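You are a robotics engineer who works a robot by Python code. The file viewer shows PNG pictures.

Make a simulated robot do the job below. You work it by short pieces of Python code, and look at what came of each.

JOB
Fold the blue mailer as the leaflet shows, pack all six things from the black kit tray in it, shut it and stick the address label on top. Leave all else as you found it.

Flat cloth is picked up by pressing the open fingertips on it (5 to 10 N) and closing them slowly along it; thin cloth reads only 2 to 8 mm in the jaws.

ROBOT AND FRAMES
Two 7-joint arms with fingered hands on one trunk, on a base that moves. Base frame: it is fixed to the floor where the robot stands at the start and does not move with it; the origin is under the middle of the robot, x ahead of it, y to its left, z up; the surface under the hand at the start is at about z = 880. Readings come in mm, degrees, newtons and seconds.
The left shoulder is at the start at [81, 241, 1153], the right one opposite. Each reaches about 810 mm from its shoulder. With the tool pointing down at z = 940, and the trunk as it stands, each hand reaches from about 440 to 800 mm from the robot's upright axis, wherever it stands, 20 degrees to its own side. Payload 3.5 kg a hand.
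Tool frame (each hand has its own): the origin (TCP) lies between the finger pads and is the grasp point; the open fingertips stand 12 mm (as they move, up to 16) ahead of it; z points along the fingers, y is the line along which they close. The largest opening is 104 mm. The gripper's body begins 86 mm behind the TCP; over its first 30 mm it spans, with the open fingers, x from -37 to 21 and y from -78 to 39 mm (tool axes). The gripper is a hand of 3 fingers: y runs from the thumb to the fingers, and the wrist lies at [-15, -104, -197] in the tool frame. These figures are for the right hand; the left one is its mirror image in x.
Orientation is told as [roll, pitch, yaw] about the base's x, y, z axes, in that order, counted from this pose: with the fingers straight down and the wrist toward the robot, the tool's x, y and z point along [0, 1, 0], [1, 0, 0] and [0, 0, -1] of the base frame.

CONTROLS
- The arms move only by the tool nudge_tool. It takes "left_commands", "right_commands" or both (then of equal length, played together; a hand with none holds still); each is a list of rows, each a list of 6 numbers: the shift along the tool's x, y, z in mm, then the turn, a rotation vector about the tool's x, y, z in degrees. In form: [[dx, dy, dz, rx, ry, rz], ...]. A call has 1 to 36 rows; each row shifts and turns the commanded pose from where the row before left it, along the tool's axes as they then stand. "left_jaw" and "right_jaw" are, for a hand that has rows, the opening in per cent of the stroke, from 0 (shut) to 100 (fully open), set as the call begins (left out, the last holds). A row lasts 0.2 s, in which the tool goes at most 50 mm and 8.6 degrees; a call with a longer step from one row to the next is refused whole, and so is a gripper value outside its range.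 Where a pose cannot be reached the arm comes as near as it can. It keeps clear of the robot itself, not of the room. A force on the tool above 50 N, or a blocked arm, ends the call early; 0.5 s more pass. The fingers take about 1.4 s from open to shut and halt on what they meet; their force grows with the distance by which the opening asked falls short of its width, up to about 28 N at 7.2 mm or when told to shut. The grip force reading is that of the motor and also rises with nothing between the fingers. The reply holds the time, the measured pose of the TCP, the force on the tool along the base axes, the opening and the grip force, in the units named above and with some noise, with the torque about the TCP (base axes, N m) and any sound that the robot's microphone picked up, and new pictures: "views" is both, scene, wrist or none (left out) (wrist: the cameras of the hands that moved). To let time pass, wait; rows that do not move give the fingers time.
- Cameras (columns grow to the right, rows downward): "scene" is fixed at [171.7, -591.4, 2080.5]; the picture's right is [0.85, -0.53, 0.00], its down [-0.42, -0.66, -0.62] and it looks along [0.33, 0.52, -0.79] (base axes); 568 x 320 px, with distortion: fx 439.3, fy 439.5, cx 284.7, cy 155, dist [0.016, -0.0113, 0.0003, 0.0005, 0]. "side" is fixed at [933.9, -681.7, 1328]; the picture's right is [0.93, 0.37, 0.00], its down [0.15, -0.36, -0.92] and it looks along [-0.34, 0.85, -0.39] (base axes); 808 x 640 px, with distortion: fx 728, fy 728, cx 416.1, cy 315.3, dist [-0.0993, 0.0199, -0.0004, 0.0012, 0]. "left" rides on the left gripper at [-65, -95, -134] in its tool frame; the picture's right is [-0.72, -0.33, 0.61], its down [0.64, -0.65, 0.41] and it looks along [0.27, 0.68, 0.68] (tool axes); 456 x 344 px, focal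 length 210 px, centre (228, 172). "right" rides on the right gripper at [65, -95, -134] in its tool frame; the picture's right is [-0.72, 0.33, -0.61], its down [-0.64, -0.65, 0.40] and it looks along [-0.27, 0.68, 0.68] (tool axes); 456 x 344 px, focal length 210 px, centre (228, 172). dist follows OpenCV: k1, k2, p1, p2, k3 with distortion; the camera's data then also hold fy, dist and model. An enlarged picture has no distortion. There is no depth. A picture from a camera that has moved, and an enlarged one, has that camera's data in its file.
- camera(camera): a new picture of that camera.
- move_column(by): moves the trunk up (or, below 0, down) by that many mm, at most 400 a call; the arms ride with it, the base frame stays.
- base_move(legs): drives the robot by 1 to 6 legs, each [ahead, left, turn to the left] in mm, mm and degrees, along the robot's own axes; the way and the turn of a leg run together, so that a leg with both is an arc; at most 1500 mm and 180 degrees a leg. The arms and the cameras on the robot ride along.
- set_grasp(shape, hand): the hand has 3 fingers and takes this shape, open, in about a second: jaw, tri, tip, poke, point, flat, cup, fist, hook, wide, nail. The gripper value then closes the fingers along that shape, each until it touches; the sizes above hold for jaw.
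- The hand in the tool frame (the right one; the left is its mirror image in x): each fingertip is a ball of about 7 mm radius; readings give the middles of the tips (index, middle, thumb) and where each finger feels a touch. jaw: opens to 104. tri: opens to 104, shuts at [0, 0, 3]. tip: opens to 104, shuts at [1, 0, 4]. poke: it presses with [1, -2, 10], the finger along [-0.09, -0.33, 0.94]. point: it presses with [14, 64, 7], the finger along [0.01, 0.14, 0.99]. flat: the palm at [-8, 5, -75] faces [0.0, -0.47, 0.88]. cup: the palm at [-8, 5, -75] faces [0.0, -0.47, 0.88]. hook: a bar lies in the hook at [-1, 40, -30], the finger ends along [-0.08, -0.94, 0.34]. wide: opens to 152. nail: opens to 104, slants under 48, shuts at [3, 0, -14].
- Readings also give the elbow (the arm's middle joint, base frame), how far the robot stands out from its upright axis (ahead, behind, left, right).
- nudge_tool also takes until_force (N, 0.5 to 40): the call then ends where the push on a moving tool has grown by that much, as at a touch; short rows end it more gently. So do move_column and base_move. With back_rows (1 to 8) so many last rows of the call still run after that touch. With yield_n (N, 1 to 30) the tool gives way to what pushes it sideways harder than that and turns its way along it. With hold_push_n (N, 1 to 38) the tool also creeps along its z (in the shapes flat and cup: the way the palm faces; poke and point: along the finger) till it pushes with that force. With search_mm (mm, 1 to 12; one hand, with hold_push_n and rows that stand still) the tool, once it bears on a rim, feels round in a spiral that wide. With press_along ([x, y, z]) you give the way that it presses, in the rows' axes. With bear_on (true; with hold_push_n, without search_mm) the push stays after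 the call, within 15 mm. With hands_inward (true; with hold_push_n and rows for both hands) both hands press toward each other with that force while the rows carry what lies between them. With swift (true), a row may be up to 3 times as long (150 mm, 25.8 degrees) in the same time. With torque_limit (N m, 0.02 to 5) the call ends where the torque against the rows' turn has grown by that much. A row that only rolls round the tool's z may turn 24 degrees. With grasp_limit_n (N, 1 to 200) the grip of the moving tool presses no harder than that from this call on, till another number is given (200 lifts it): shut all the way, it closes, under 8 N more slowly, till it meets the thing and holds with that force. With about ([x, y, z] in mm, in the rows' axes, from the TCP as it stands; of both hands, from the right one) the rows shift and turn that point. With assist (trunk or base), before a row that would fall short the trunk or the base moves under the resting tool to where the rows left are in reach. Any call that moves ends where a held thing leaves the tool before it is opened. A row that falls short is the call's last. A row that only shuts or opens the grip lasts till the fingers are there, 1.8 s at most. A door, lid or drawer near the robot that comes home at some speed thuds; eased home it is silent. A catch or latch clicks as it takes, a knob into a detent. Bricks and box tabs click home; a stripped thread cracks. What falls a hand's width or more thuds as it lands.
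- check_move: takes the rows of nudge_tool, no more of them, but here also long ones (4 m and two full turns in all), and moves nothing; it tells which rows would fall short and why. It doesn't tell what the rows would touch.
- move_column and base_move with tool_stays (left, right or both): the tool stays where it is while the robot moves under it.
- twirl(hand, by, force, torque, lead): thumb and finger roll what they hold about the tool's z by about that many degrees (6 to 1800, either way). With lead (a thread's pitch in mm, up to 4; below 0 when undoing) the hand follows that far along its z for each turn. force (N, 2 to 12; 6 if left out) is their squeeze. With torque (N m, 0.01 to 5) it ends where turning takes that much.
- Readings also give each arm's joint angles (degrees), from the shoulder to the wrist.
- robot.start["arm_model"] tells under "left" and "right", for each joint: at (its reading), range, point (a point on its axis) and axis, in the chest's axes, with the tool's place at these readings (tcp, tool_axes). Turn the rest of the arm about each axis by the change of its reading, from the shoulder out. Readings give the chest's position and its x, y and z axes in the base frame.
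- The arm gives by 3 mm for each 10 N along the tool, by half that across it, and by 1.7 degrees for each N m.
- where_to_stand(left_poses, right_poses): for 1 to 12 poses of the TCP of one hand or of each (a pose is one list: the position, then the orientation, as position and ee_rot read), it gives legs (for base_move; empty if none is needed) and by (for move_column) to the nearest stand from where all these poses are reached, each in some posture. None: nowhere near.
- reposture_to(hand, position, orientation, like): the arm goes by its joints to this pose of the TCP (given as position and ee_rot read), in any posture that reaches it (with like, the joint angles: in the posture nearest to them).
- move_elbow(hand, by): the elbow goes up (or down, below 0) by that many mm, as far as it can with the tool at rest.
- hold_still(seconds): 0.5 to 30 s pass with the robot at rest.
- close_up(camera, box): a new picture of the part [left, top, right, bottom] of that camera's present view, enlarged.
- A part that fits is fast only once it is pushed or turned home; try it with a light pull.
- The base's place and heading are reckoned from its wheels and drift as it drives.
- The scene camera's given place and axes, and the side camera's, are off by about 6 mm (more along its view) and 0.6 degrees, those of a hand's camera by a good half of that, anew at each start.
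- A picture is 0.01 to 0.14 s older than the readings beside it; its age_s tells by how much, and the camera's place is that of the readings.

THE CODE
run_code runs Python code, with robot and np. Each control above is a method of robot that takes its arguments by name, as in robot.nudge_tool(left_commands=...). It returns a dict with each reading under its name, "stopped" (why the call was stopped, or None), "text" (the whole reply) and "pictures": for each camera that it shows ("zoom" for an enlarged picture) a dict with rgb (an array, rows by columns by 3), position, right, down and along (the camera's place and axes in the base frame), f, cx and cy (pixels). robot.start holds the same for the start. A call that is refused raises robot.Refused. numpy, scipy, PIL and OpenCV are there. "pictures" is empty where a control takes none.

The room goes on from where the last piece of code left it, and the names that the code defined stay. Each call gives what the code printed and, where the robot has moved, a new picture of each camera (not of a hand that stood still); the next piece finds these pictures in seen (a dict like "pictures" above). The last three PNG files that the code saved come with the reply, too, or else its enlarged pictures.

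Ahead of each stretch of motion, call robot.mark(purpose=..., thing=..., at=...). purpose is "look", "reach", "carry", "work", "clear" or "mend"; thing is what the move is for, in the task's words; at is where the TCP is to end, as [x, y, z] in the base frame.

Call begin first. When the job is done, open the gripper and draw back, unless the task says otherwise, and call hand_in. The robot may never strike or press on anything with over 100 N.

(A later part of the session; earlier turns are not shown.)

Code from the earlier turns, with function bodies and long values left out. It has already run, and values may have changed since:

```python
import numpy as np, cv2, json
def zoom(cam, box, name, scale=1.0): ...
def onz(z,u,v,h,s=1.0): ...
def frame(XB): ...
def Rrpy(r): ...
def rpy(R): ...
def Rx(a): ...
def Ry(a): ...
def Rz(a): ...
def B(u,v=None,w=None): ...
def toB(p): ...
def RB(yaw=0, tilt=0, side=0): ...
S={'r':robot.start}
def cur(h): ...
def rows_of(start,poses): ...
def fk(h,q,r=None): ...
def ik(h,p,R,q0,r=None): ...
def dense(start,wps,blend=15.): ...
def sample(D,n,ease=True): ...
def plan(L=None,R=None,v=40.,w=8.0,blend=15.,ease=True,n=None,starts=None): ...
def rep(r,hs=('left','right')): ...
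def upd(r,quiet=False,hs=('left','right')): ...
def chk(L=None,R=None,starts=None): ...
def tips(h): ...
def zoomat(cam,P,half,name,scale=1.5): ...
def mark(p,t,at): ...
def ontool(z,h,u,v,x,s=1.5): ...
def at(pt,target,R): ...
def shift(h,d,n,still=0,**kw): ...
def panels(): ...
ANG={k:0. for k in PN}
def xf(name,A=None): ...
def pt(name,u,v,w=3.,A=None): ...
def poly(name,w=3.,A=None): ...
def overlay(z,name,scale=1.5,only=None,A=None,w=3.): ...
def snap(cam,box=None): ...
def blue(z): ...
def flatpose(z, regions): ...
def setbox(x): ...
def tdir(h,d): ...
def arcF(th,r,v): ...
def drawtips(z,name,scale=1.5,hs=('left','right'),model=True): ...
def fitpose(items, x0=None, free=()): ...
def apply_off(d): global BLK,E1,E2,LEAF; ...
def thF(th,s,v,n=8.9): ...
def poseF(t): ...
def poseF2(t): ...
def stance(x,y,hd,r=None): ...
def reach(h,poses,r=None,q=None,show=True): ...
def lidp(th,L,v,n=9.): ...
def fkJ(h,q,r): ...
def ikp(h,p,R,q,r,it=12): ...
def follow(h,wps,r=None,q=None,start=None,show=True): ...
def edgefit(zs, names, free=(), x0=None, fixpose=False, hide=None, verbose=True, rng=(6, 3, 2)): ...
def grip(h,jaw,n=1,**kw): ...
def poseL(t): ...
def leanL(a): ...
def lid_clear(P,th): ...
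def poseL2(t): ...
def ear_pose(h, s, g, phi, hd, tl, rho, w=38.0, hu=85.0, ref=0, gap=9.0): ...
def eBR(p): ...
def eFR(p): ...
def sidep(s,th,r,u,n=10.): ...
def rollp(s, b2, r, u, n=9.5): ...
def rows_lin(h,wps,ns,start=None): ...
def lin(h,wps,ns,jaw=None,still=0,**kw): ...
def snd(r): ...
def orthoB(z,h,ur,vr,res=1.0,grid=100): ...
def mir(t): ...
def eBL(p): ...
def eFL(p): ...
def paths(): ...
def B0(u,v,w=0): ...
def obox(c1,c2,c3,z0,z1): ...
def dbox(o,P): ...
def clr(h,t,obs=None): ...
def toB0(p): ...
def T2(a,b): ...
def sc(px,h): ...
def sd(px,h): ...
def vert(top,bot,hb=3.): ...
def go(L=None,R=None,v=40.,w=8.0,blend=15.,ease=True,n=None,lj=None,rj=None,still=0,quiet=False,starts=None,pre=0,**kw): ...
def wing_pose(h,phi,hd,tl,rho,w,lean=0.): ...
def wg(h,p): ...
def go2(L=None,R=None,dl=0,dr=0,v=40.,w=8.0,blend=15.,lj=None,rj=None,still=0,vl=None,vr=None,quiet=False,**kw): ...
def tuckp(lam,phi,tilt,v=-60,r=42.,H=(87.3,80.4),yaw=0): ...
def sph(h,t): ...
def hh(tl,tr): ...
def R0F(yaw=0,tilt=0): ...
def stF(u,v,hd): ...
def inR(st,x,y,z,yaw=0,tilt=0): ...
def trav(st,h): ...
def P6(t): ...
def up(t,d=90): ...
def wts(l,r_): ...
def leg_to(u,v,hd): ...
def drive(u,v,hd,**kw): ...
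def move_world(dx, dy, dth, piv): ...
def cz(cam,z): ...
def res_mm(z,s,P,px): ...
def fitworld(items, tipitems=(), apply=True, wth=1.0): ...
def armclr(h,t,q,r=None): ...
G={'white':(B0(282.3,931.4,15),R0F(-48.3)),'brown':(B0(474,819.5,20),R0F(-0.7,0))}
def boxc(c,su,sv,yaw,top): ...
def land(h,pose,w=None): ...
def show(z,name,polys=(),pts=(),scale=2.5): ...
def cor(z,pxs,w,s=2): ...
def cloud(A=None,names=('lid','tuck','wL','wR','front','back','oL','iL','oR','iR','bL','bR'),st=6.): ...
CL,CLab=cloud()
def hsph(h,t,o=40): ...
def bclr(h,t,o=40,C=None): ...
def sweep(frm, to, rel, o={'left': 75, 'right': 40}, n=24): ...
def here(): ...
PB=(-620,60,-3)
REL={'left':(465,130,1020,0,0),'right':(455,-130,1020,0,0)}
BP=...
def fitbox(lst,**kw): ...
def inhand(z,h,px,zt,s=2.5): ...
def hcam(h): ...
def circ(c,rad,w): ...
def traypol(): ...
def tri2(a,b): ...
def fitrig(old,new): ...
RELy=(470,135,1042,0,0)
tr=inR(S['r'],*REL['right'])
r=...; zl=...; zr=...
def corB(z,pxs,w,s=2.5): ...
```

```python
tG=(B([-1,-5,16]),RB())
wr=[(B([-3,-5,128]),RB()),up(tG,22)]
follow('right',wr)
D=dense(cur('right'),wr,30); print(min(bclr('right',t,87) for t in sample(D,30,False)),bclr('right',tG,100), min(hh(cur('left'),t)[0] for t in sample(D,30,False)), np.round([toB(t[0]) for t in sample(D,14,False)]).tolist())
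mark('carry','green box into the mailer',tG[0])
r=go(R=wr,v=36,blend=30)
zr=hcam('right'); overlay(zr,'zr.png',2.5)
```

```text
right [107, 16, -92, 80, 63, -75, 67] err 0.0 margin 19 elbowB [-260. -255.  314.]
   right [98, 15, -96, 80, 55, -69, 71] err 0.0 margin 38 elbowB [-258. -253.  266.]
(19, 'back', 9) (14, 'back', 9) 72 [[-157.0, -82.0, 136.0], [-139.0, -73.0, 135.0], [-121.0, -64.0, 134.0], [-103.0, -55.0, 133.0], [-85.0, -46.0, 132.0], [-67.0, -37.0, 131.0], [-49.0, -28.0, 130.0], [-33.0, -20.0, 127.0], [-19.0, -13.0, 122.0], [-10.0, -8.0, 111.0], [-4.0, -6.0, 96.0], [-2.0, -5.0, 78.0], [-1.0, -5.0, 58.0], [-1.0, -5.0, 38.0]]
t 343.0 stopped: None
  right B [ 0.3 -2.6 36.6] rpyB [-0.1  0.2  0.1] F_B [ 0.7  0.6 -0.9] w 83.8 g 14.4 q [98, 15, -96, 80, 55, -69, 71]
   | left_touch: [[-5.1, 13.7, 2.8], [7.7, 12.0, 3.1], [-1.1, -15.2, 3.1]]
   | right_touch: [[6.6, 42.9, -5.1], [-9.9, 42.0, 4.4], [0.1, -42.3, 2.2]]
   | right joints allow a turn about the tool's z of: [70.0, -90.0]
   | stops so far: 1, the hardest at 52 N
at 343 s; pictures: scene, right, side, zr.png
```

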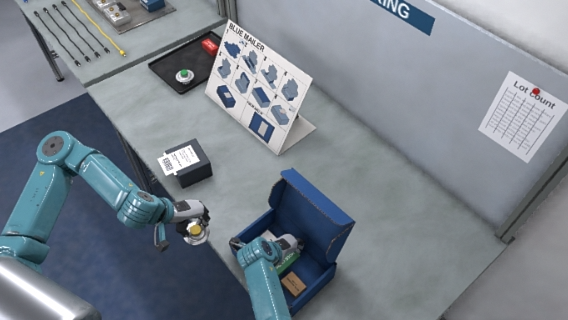

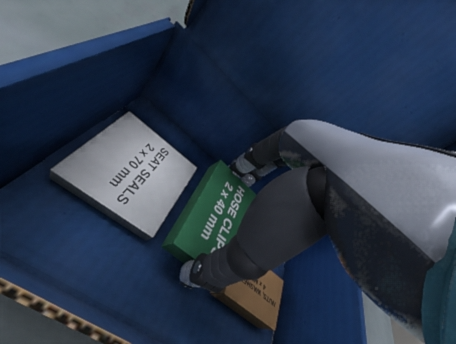

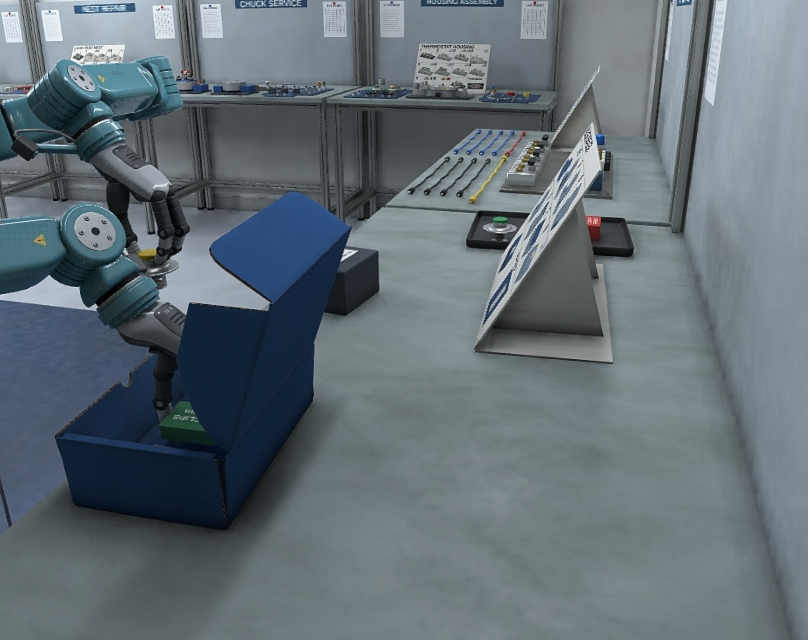

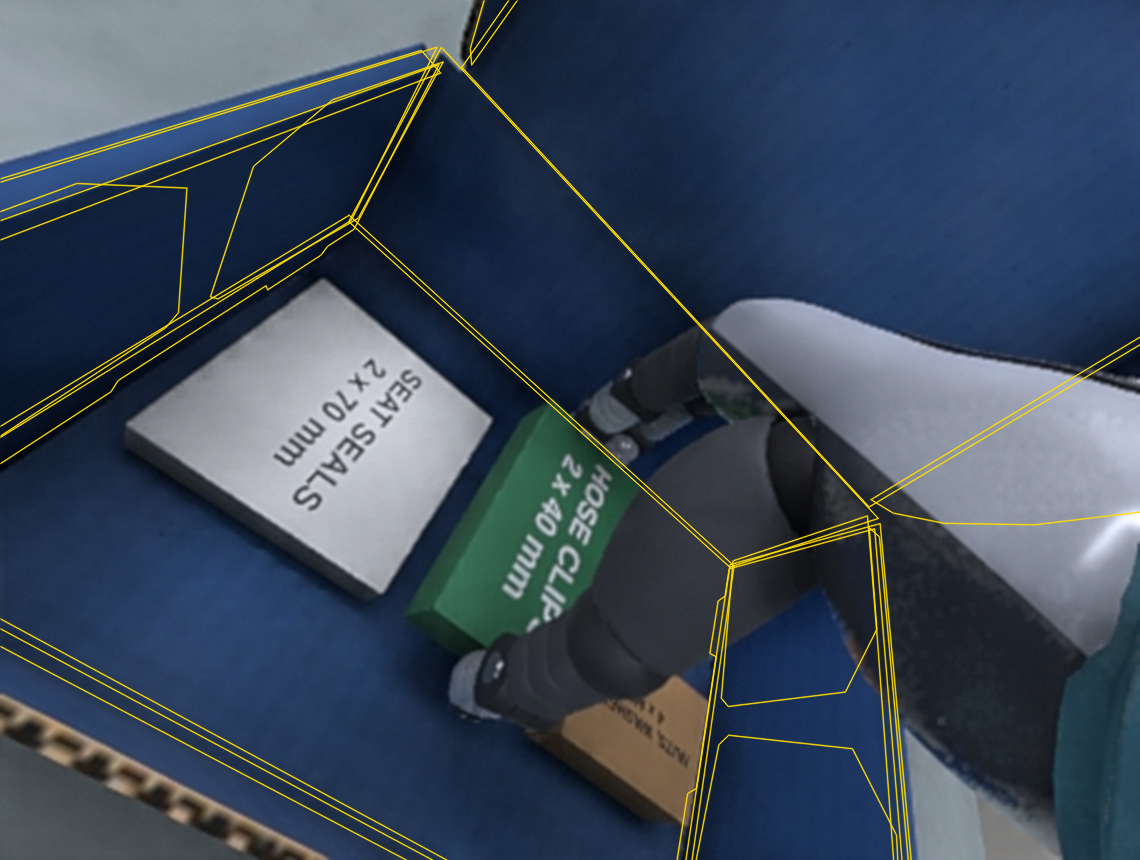

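```python
print('white',corB(zr,[(324,277),(493,419),(383,594),(126,425)],16.5),corB(zr,[(371,602),(127,449)],3))
print('brown',corB(zr,[(533,730),(676,676)],22))
print('wall foot',corB(zr,[(0,470),(130,385)],3),'wall top',corB(zr,[(0,163),(422,43),(0,222)],82.5))
r=go(R=[(B([-1,-6,12]),RB())],v=6,until_force=2.5)
```

```text
white [[ 37.5 106.6  16.5]
 [ 38.7  30.9  16.5]
 [-37.3  29.   16.5]
 [-38.8 104.8  16.5]] [[-36.5  27.8   3. ]
 [-39.  103.8   3. ]]
brown [[-46.9 -29.8  22. ]
 [ -3.3 -81.1  22. ]]
wall foot [[-58.  116.4   3. ]
 [-25.  116.3   3. ]] wall top [[-41.3 124.4  82.5]
 [ 74.7 124.2  82.5]
 [-48.6 116.8  82.5]]
t 345.0 stopped: stopped in row 6 (right hand): the force on the tool changed by as much as was asked; the commanded pose now lies on the row's line, as far along as the tool got
  right B [-1.8 -4.2 15.1] rpyB [ 0.2 -0.1 -0.3] F_B [-0.   0.6  1. ] w 84.2 g 14.2 q [97, 15, -98, 80, 53, -67, 74]
   | left_touch: [[-4.9, 13.6, 3.4], [8.7, 11.9, 3.0], [-0.9, -15.3, 3.2]]
   | right_touch: [[5.6, 42.2, -4.7], [-10.9, 41.3, 3.6], [1.0, -42.2, 2.0]]
   | right joints allow a turn about the tool's z of: [70.0, -90.0]
   | stops so far: 1, the hardest at 52 N
   | stopped in row 6 (right hand): the force on the tool changed by as much as was asked; the commanded pose now lies on the row's line, as far along as the tool got
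at 345 s; pictures: scene, right, side
```

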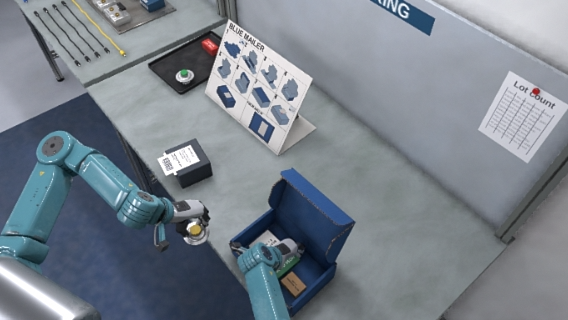

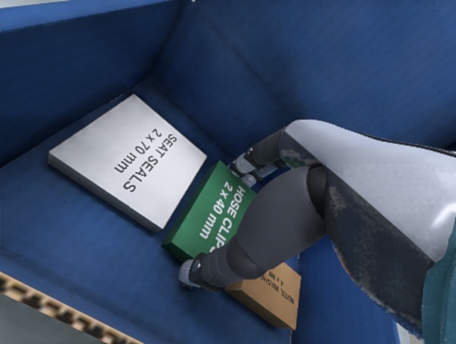

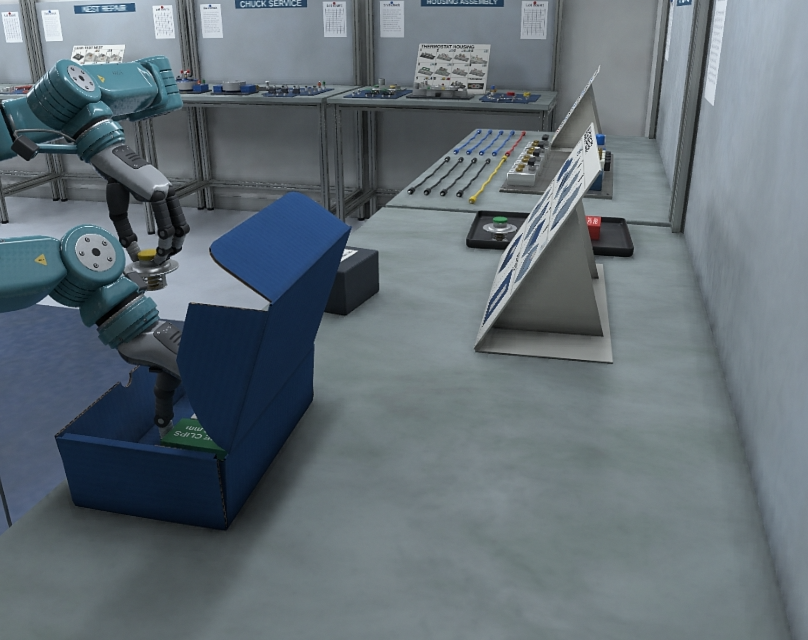

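```python
zl=cz('left',zoom('left',[150,10,330,180],'zl0.png',2.5)); overlay(zl,'zl.png',2.5,only=['wL','iL','oL','lid'],w=1.5)
print(toB(zl['position']))
```

```text
[-252.5  115.4  295.5]
at 345 s; pictures: zl0.png, zl.png
```

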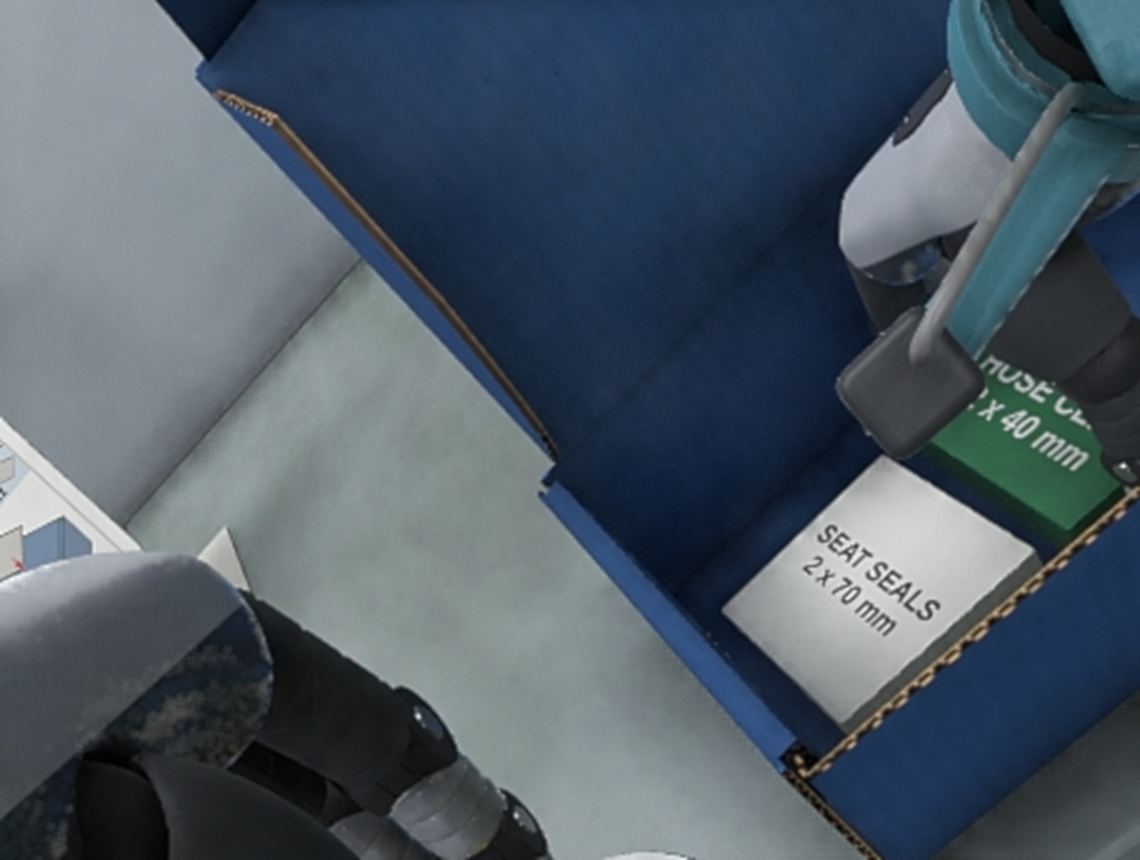

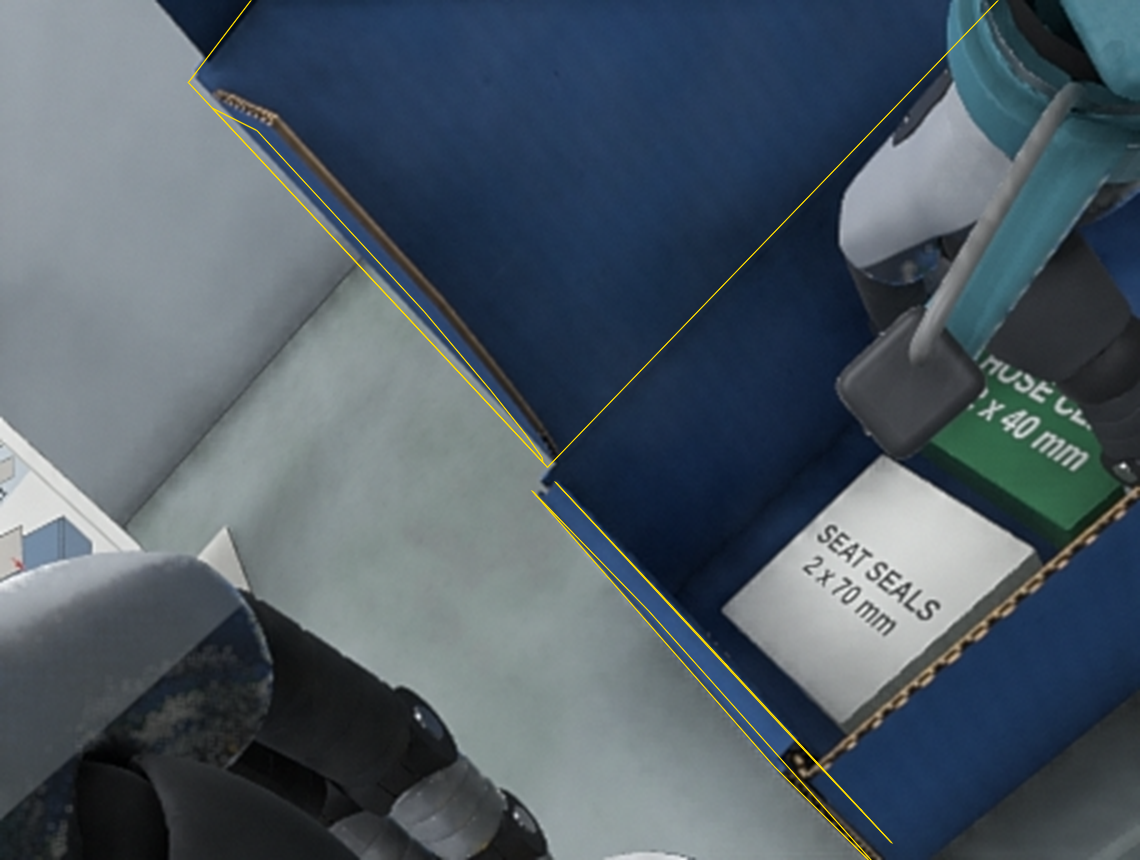

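```python
ANG['wL']=95.0
tr=inR(S['r'],*REL['right'])
mark('clear','green box',tr[0])
r=go(R=[(B([-3,-5,135]),RB()),tr],v=38,blend=30,rj=96,pre=2)
tY=(B([17,67.5,62]),RB())
wl=[(B([10,67.5,158]),RB()),up(tY,10)]
follow('left',wl)
D=dense(cur('left'),wl,30); Sx=sample(D,30,False)
def thclr(t,h='left'):
    c=t[0]+t[1]@np.array([2.5 if h=='left' else -2.5,0,0]); P=[toB(c+[rad*np.cos(a),rad*np.sin(a),-dz]) for rad,dz in((35,17),(17,46)) for a in np.linspace(0,6.28,24)]
    return round(float(np.linalg.norm(np.array(P)[:,None]-CL[None],axis=2).min()-1.5))
CL,CLab=cloud()
print(min(bclr('left',t,25) for t in Sx),bclr('left',tY,45), min(hh(t,cur('right'))[0] for t in Sx), [thclr(t) for t in Sx])
```

```text
t 349.1 stopped: None
  right B [-168.8  -94.   139.9] rpyB [-0.  -0.2 -1.6] F_B [ 0.2 -0.7 -0.4] w 100.9 g 0.1 q [114, 43, -90, 130, 66, -89, 88]
   | left_touch: [[-3.3, 14.8, 4.0], [8.4, 11.0, 3.7], [-1.2, -14.0, 1.6]]
   | right joints allow a turn about the tool's z of: [130.0, -230.0]
   | stops so far: 1, the hardest at 52 N
   left [111, 13, -90, 75, 66, -79, 66] err 0.0 margin 22 elbowB [-240.  320.  328.]
   left [102, 13, -94, 75, 59, -72, 71] err 0.0 margin 36 elbowB [-235.  320.  283.]
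(12, 'wL', 2) (15, 'wL', 2) 69 [67, 59, 52, 46, 40, 35, 32, 31, 31, 31, 31, 31, 30, 30, 30, 30, 30, 30, 30, 29, 28, 27, 26, 27, 21, 14, 10, 10, 10, 10]
at 349 s; pictures: scene, right, side
```

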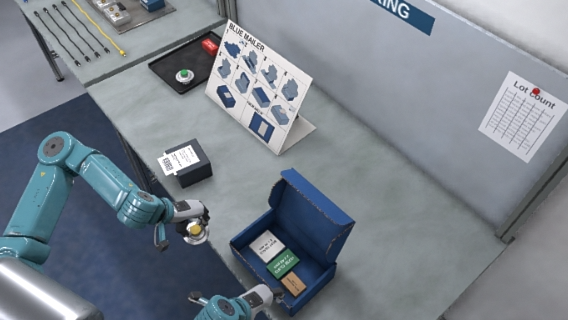

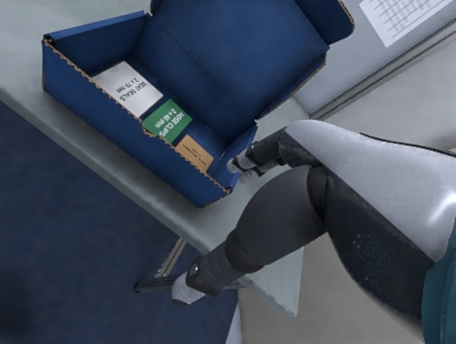

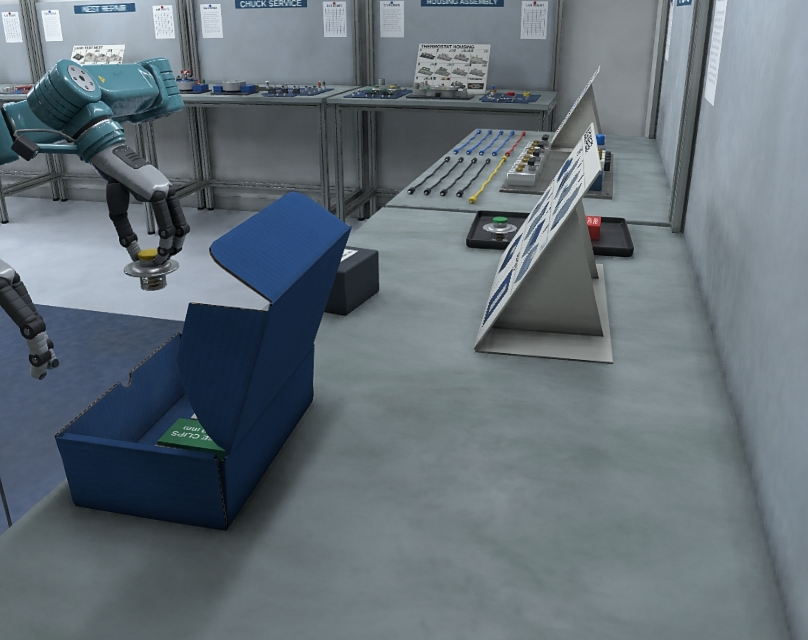

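```python
mark('carry','yellow thermostat into the mailer',tY[0])
r=go(L=wl,v=32,blend=30)
if not r['stopped']: r=shift('left',[0,0,-16],4,until_force=3.0)
zl=hcam('left'); overlay(zl,'zl.png',2.5,only=['iL','oL','front','back','base'])
```

```text
t 351.8 stopped: None
  left B [18.3 67.8 72.2] rpyB [-0.  -0.3 -0.4] F_B [-0.2  1.3 -0.8] w 22.7 g 15.1 q [102, 13, -94, 75, 58, -72, 70]
   | left_touch: [[-5.0, 13.7, 3.8], [8.0, 11.6, 3.0], [-0.6, -14.6, 1.7]]
   | left joints allow a turn about the tool's z of: [90.0, -60.0]
   | stops so far: 1, the hardest at 52 N
t 353.2 stopped: stopped in row 4 (left hand): the force on the tool changed by as much as was asked; the commanded pose now lies on the row's line, as far along as the tool got
  left B [18.2 66.4 62.3] rpyB [-0.1 -0.3 -0.4] F_B [ 0.2 -0.2  0.3] w 22.6 g 15.6 q [101, 13, -94, 75, 57, -71, 71]
  right B [-169.   -93.9  139.7] rpyB [ 0.  -0.2 -1.5] F_B [-0.2  0.1  0.7] w 100.9 g 0.0 q [114, 42, -91, 130, 66, -89, 88]
   | left_touch: [[-4.9, 13.9, 4.3], [8.5, 11.7, 2.7], [-0.2, -13.3, 2.3]]
   | left joints allow a turn about the tool's z of: [90.0, -60.0]
   | stops so far: 1, the hardest at 52 N
   | stopped in row 4 (left hand): the force on the tool changed by as much as was asked; the commanded pose now lies on the row's line, as far along as the tool got
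at 353 s; pictures: scene, left, side, zl.png
```

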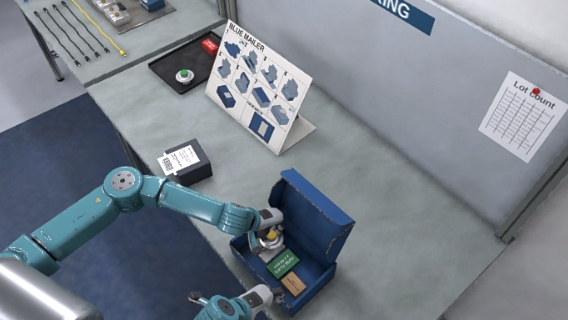

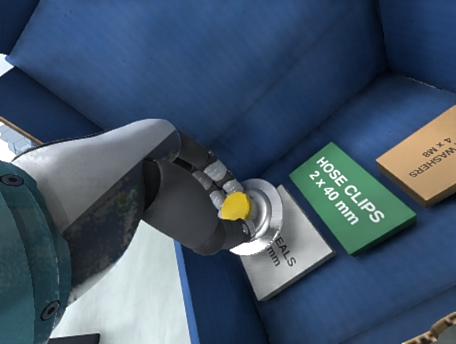

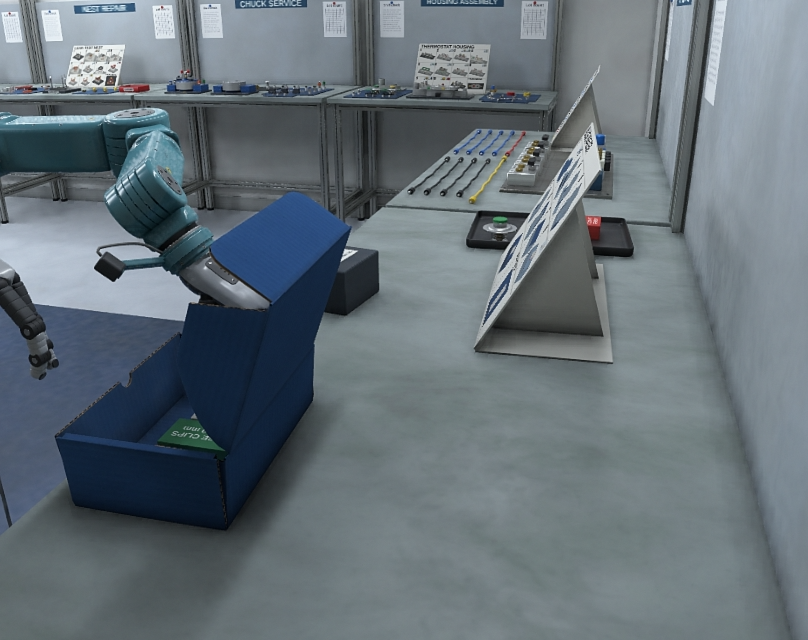

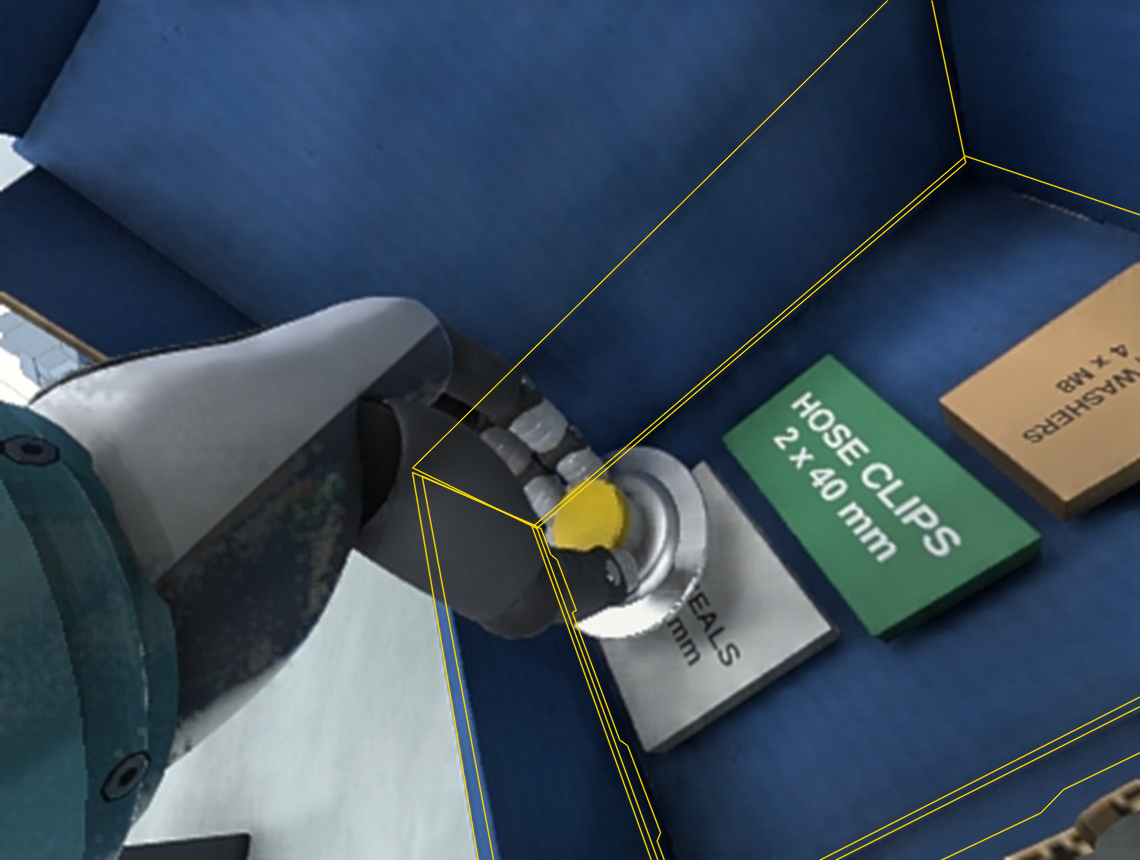

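```python
w0=corB(zl,[(834,630),(648,751),(704,462)],16.5); print(w0, corB(zl,[(723,437),(876,637),(829,353),(1040,539)],21))
r=upd(robot.nudge_tool(left_commands=[[0.]*6]*2+[[-1.5,0,0,0,0,0]]*4+[[0.]*6],hold_push_n=3.5))
zl=hcam('left'); overlay(zl,'zl.png',2.5,only=['iL','oL','front','back','base'])
```

```text
[[-37.5  28.   16.5]
 [-38.  102.7  16.5]
 [ 38.   29.8  16.5]] [[ 38.5  17.4  21. ]
 [-45.8  19.2  21. ]
 [ 37.9 -31.1  21. ]
 [-46.5 -28.5  21. ]]
t 355.1 stopped: None
  left B [17.9 61.  61.8] rpyB [ 0.  -0.4 -0.2] F_B [-0.8  0.8  2.7] w 22.1 g 15.7 q [101, 12, -94, 74, 57, -72, 71]
  right B [-169.1  -93.8  139.9] rpyB [ 0.  -0.2 -1.5] F_B [ 0.3 -0.1  0.4] w 100.9 g 0.0 q [114, 42, -91, 130, 66, -89, 88]
   | left_touch: [[-4.0, 14.4, 3.9], [7.8, 12.1, 3.9], [0.0, -14.5, 3.4]]
   | left joints allow a turn about the tool's z of: [80.0, -60.0]
   | stops so far: 1, the hardest at 52 N
at 355 s; pictures: scene, left, side, zl.png
```

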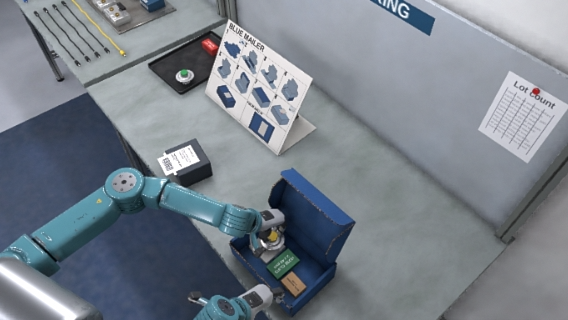

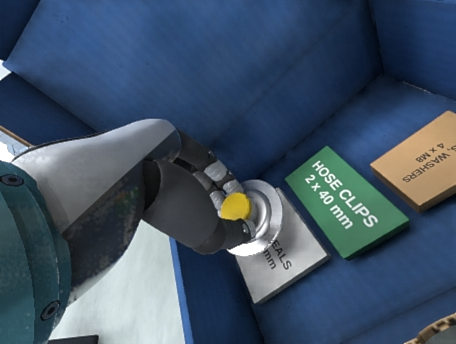

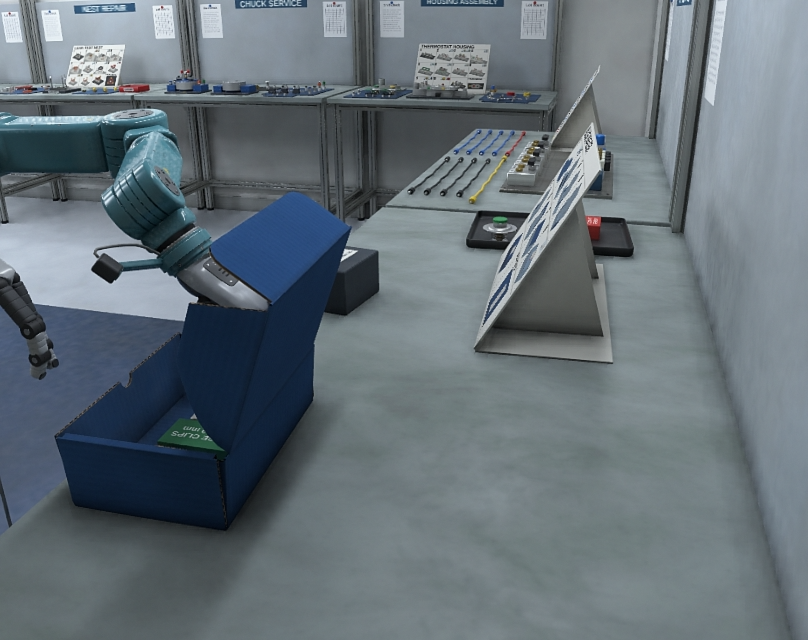

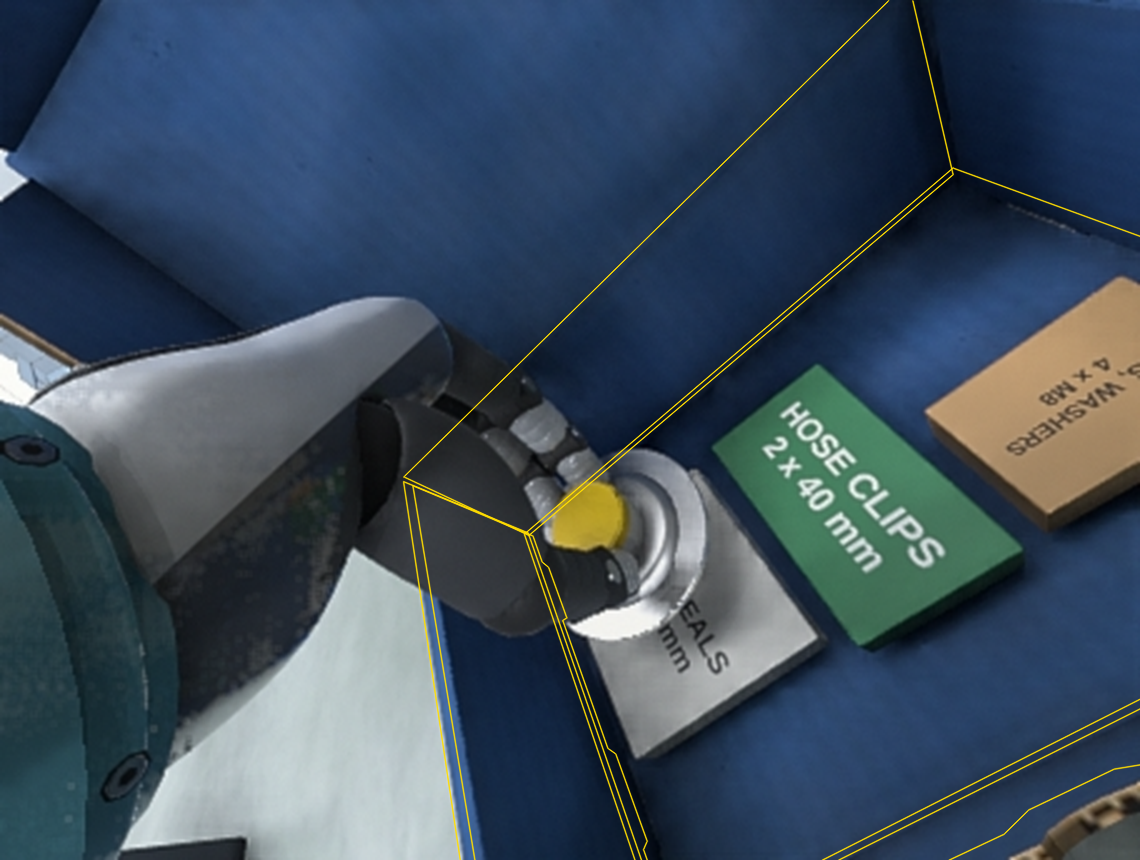

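```python
print(corB(zl,[(820,638),(637,758),(694,469)],16.5))
mark('mend','white box, to leave room for the lid wing',B([0.5,66,15.5]))
r=go(L=[(B([1,66.5,63.0]),RB())],v=8)
r=go(L=[(B([0.5,66,30]),RB())],v=14,lj=61,pre=5)
print(r['left_fingertips'])
zl=hcam('left'); show(zl,'zl.png',[],land('left',(B([0.5,66,15.5]),RB()),16.5))
```

```text
[[-37.   26.7  16.5]
 [-37.7 101.6  16.5]
 [ 38.7  28.7  16.5]]
t 356.2 stopped: None
  left B [ 1.6 64.7 61.2] rpyB [-0.1  0.4  0.2] F_B [ 0.4 -0.6  1. ] w 21.7 g 16.2 q [101, 14, -94, 80, 56, -74, 74]
   | left_touch: [[-4.0, 14.5, 4.1], [7.6, 12.1, 2.7], [0.0, -15.2, 3.3]]
   | left joints allow a turn about the tool's z of: [90.0, -60.0]
   | stops so far: 1, the hardest at 52 N
t 359.7 stopped: None
  left B [ 0.  67.2 29.5] rpyB [0.2 0.  0.1] F_B [1.5 0.6 0. ] w 94.0 g 0.0 q [98, 14, -95, 80, 53, -72, 76]
   | left joints allow a turn about the tool's z of: [90.0, -70.0]
   | stops so far: 1, the hardest at 52 N
[[-6.6, 52.2, 4.2], [10.7, 53.7, 4.3], [-0.3, -53.6, 2.5]]
at 360 s; pictures: scene, left, side, zl.png
```

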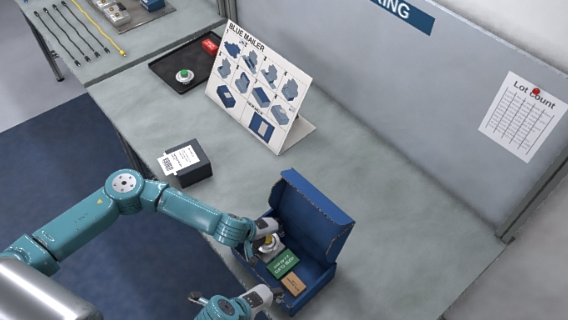

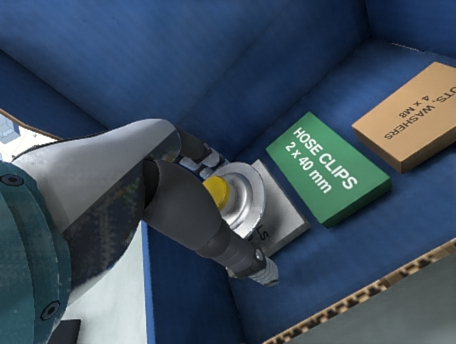

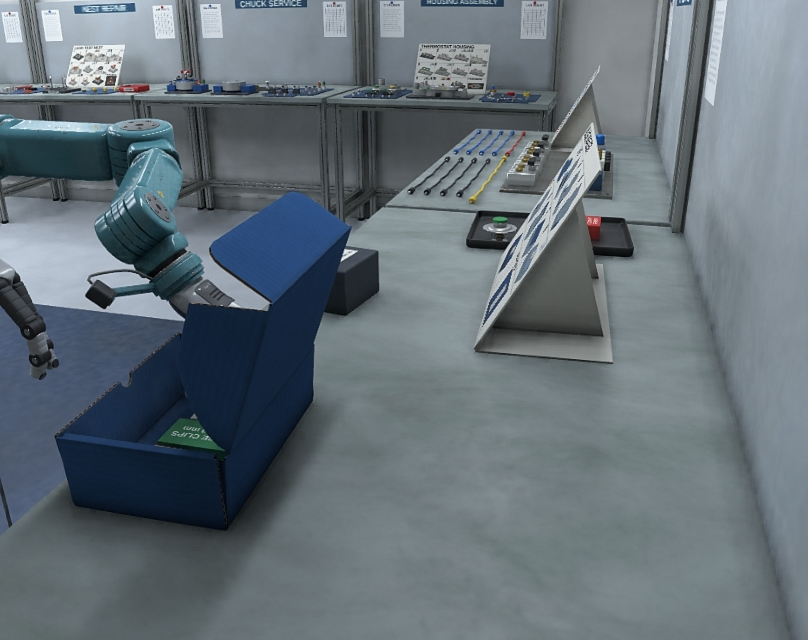

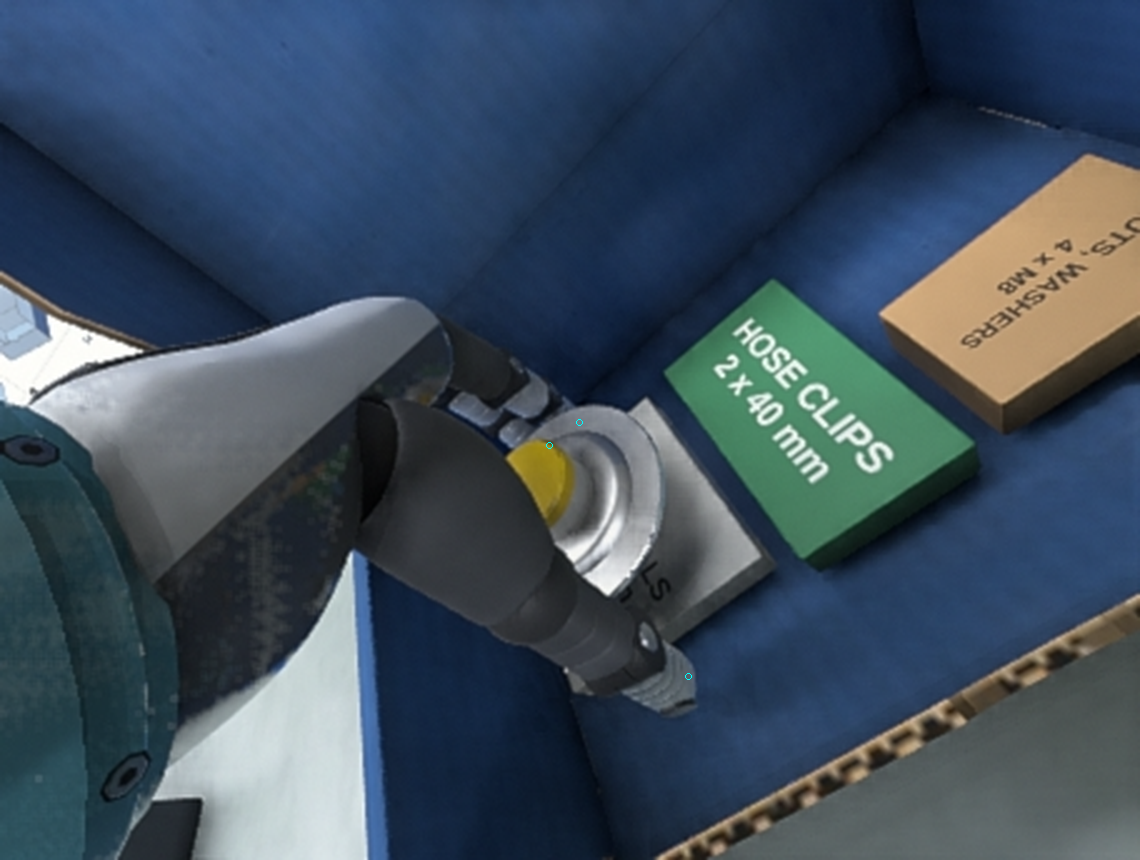

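```python
r=go(L=[(B([0.5,66,17]),RB())],v=6,until_force=3)
if not r['stopped']:
    r=grip('left',0,grasp_limit_n=9)
    if r['left_grasp_force']<6: r=upd(robot.hold_still(seconds=0.5))
    r=shift('left',[0,-6.5,0],3)
zl=hcam('left'); show(zl,'zl.png',[],[])
```

```text
t 360.7 stopped: None
  left B [ 1.2 66.5 18. ] rpyB [ 0.2  0.  -0.3] F_B [ 0.5 -0.8 -0.2] w 94.0 g 0.0 q [96, 14, -96, 79, 52, -71, 75]
   | left joints allow a turn about the tool's z of: [90.0, -60.0]
   | stops so far: 1, the hardest at 52 N
t 362.5 stopped: None
  left B [ 1.3 66.6 18.3] rpyB [ 0.2  0.  -0.3] F_B [-0.2 -0.1  0.8] w 74.3 g 8.9 q [96, 14, -96, 79, 52, -71, 75]
   | left_mean force: [-0.04, 0.08, 0.02]
   | left_touch: [[-5.7, 37.1, 3.5], [10.3, 35.3, 3.8], [-0.6, -38.5, 3.5]]
   | right_mean force: [0.08, 0.13, 0.08]
   | left joints allow a turn about the tool's z of: [90.0, -60.0]
   | stops so far: 1, the hardest at 52 N
[[-5.3, 42.5, 4.1], [11.0, 42.0, 4.1], [0.3, -43.7, 3.5]]
t 363.5 stopped: None
  left B [ 0.6 60.1 18.1] rpyB [ 0.2  0.  -0.3] F_B [-0.   1.5  2.2] w 74.2 g 8.8 q [96, 13, -96, 78, 52, -71, 76]
  right B [-168.9  -93.8  139.8] rpyB [ 0.  -0.2 -1.5] F_B [0.5 0.  1.5] w 100.9 g 0.1 q [114, 42, -91, 130, 66, -89, 88]
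   | left_touch: [[-5.9, 36.6, 3.9], [10.7, 37.0, 3.9], [1.4, -39.9, 3.7]]
   | left joints allow a turn about the tool's z of: [90.0, -60.0]
   | stops so far: 1, the hardest at 52 N
at 364 s; pictures: scene, left, side, zl.png
```

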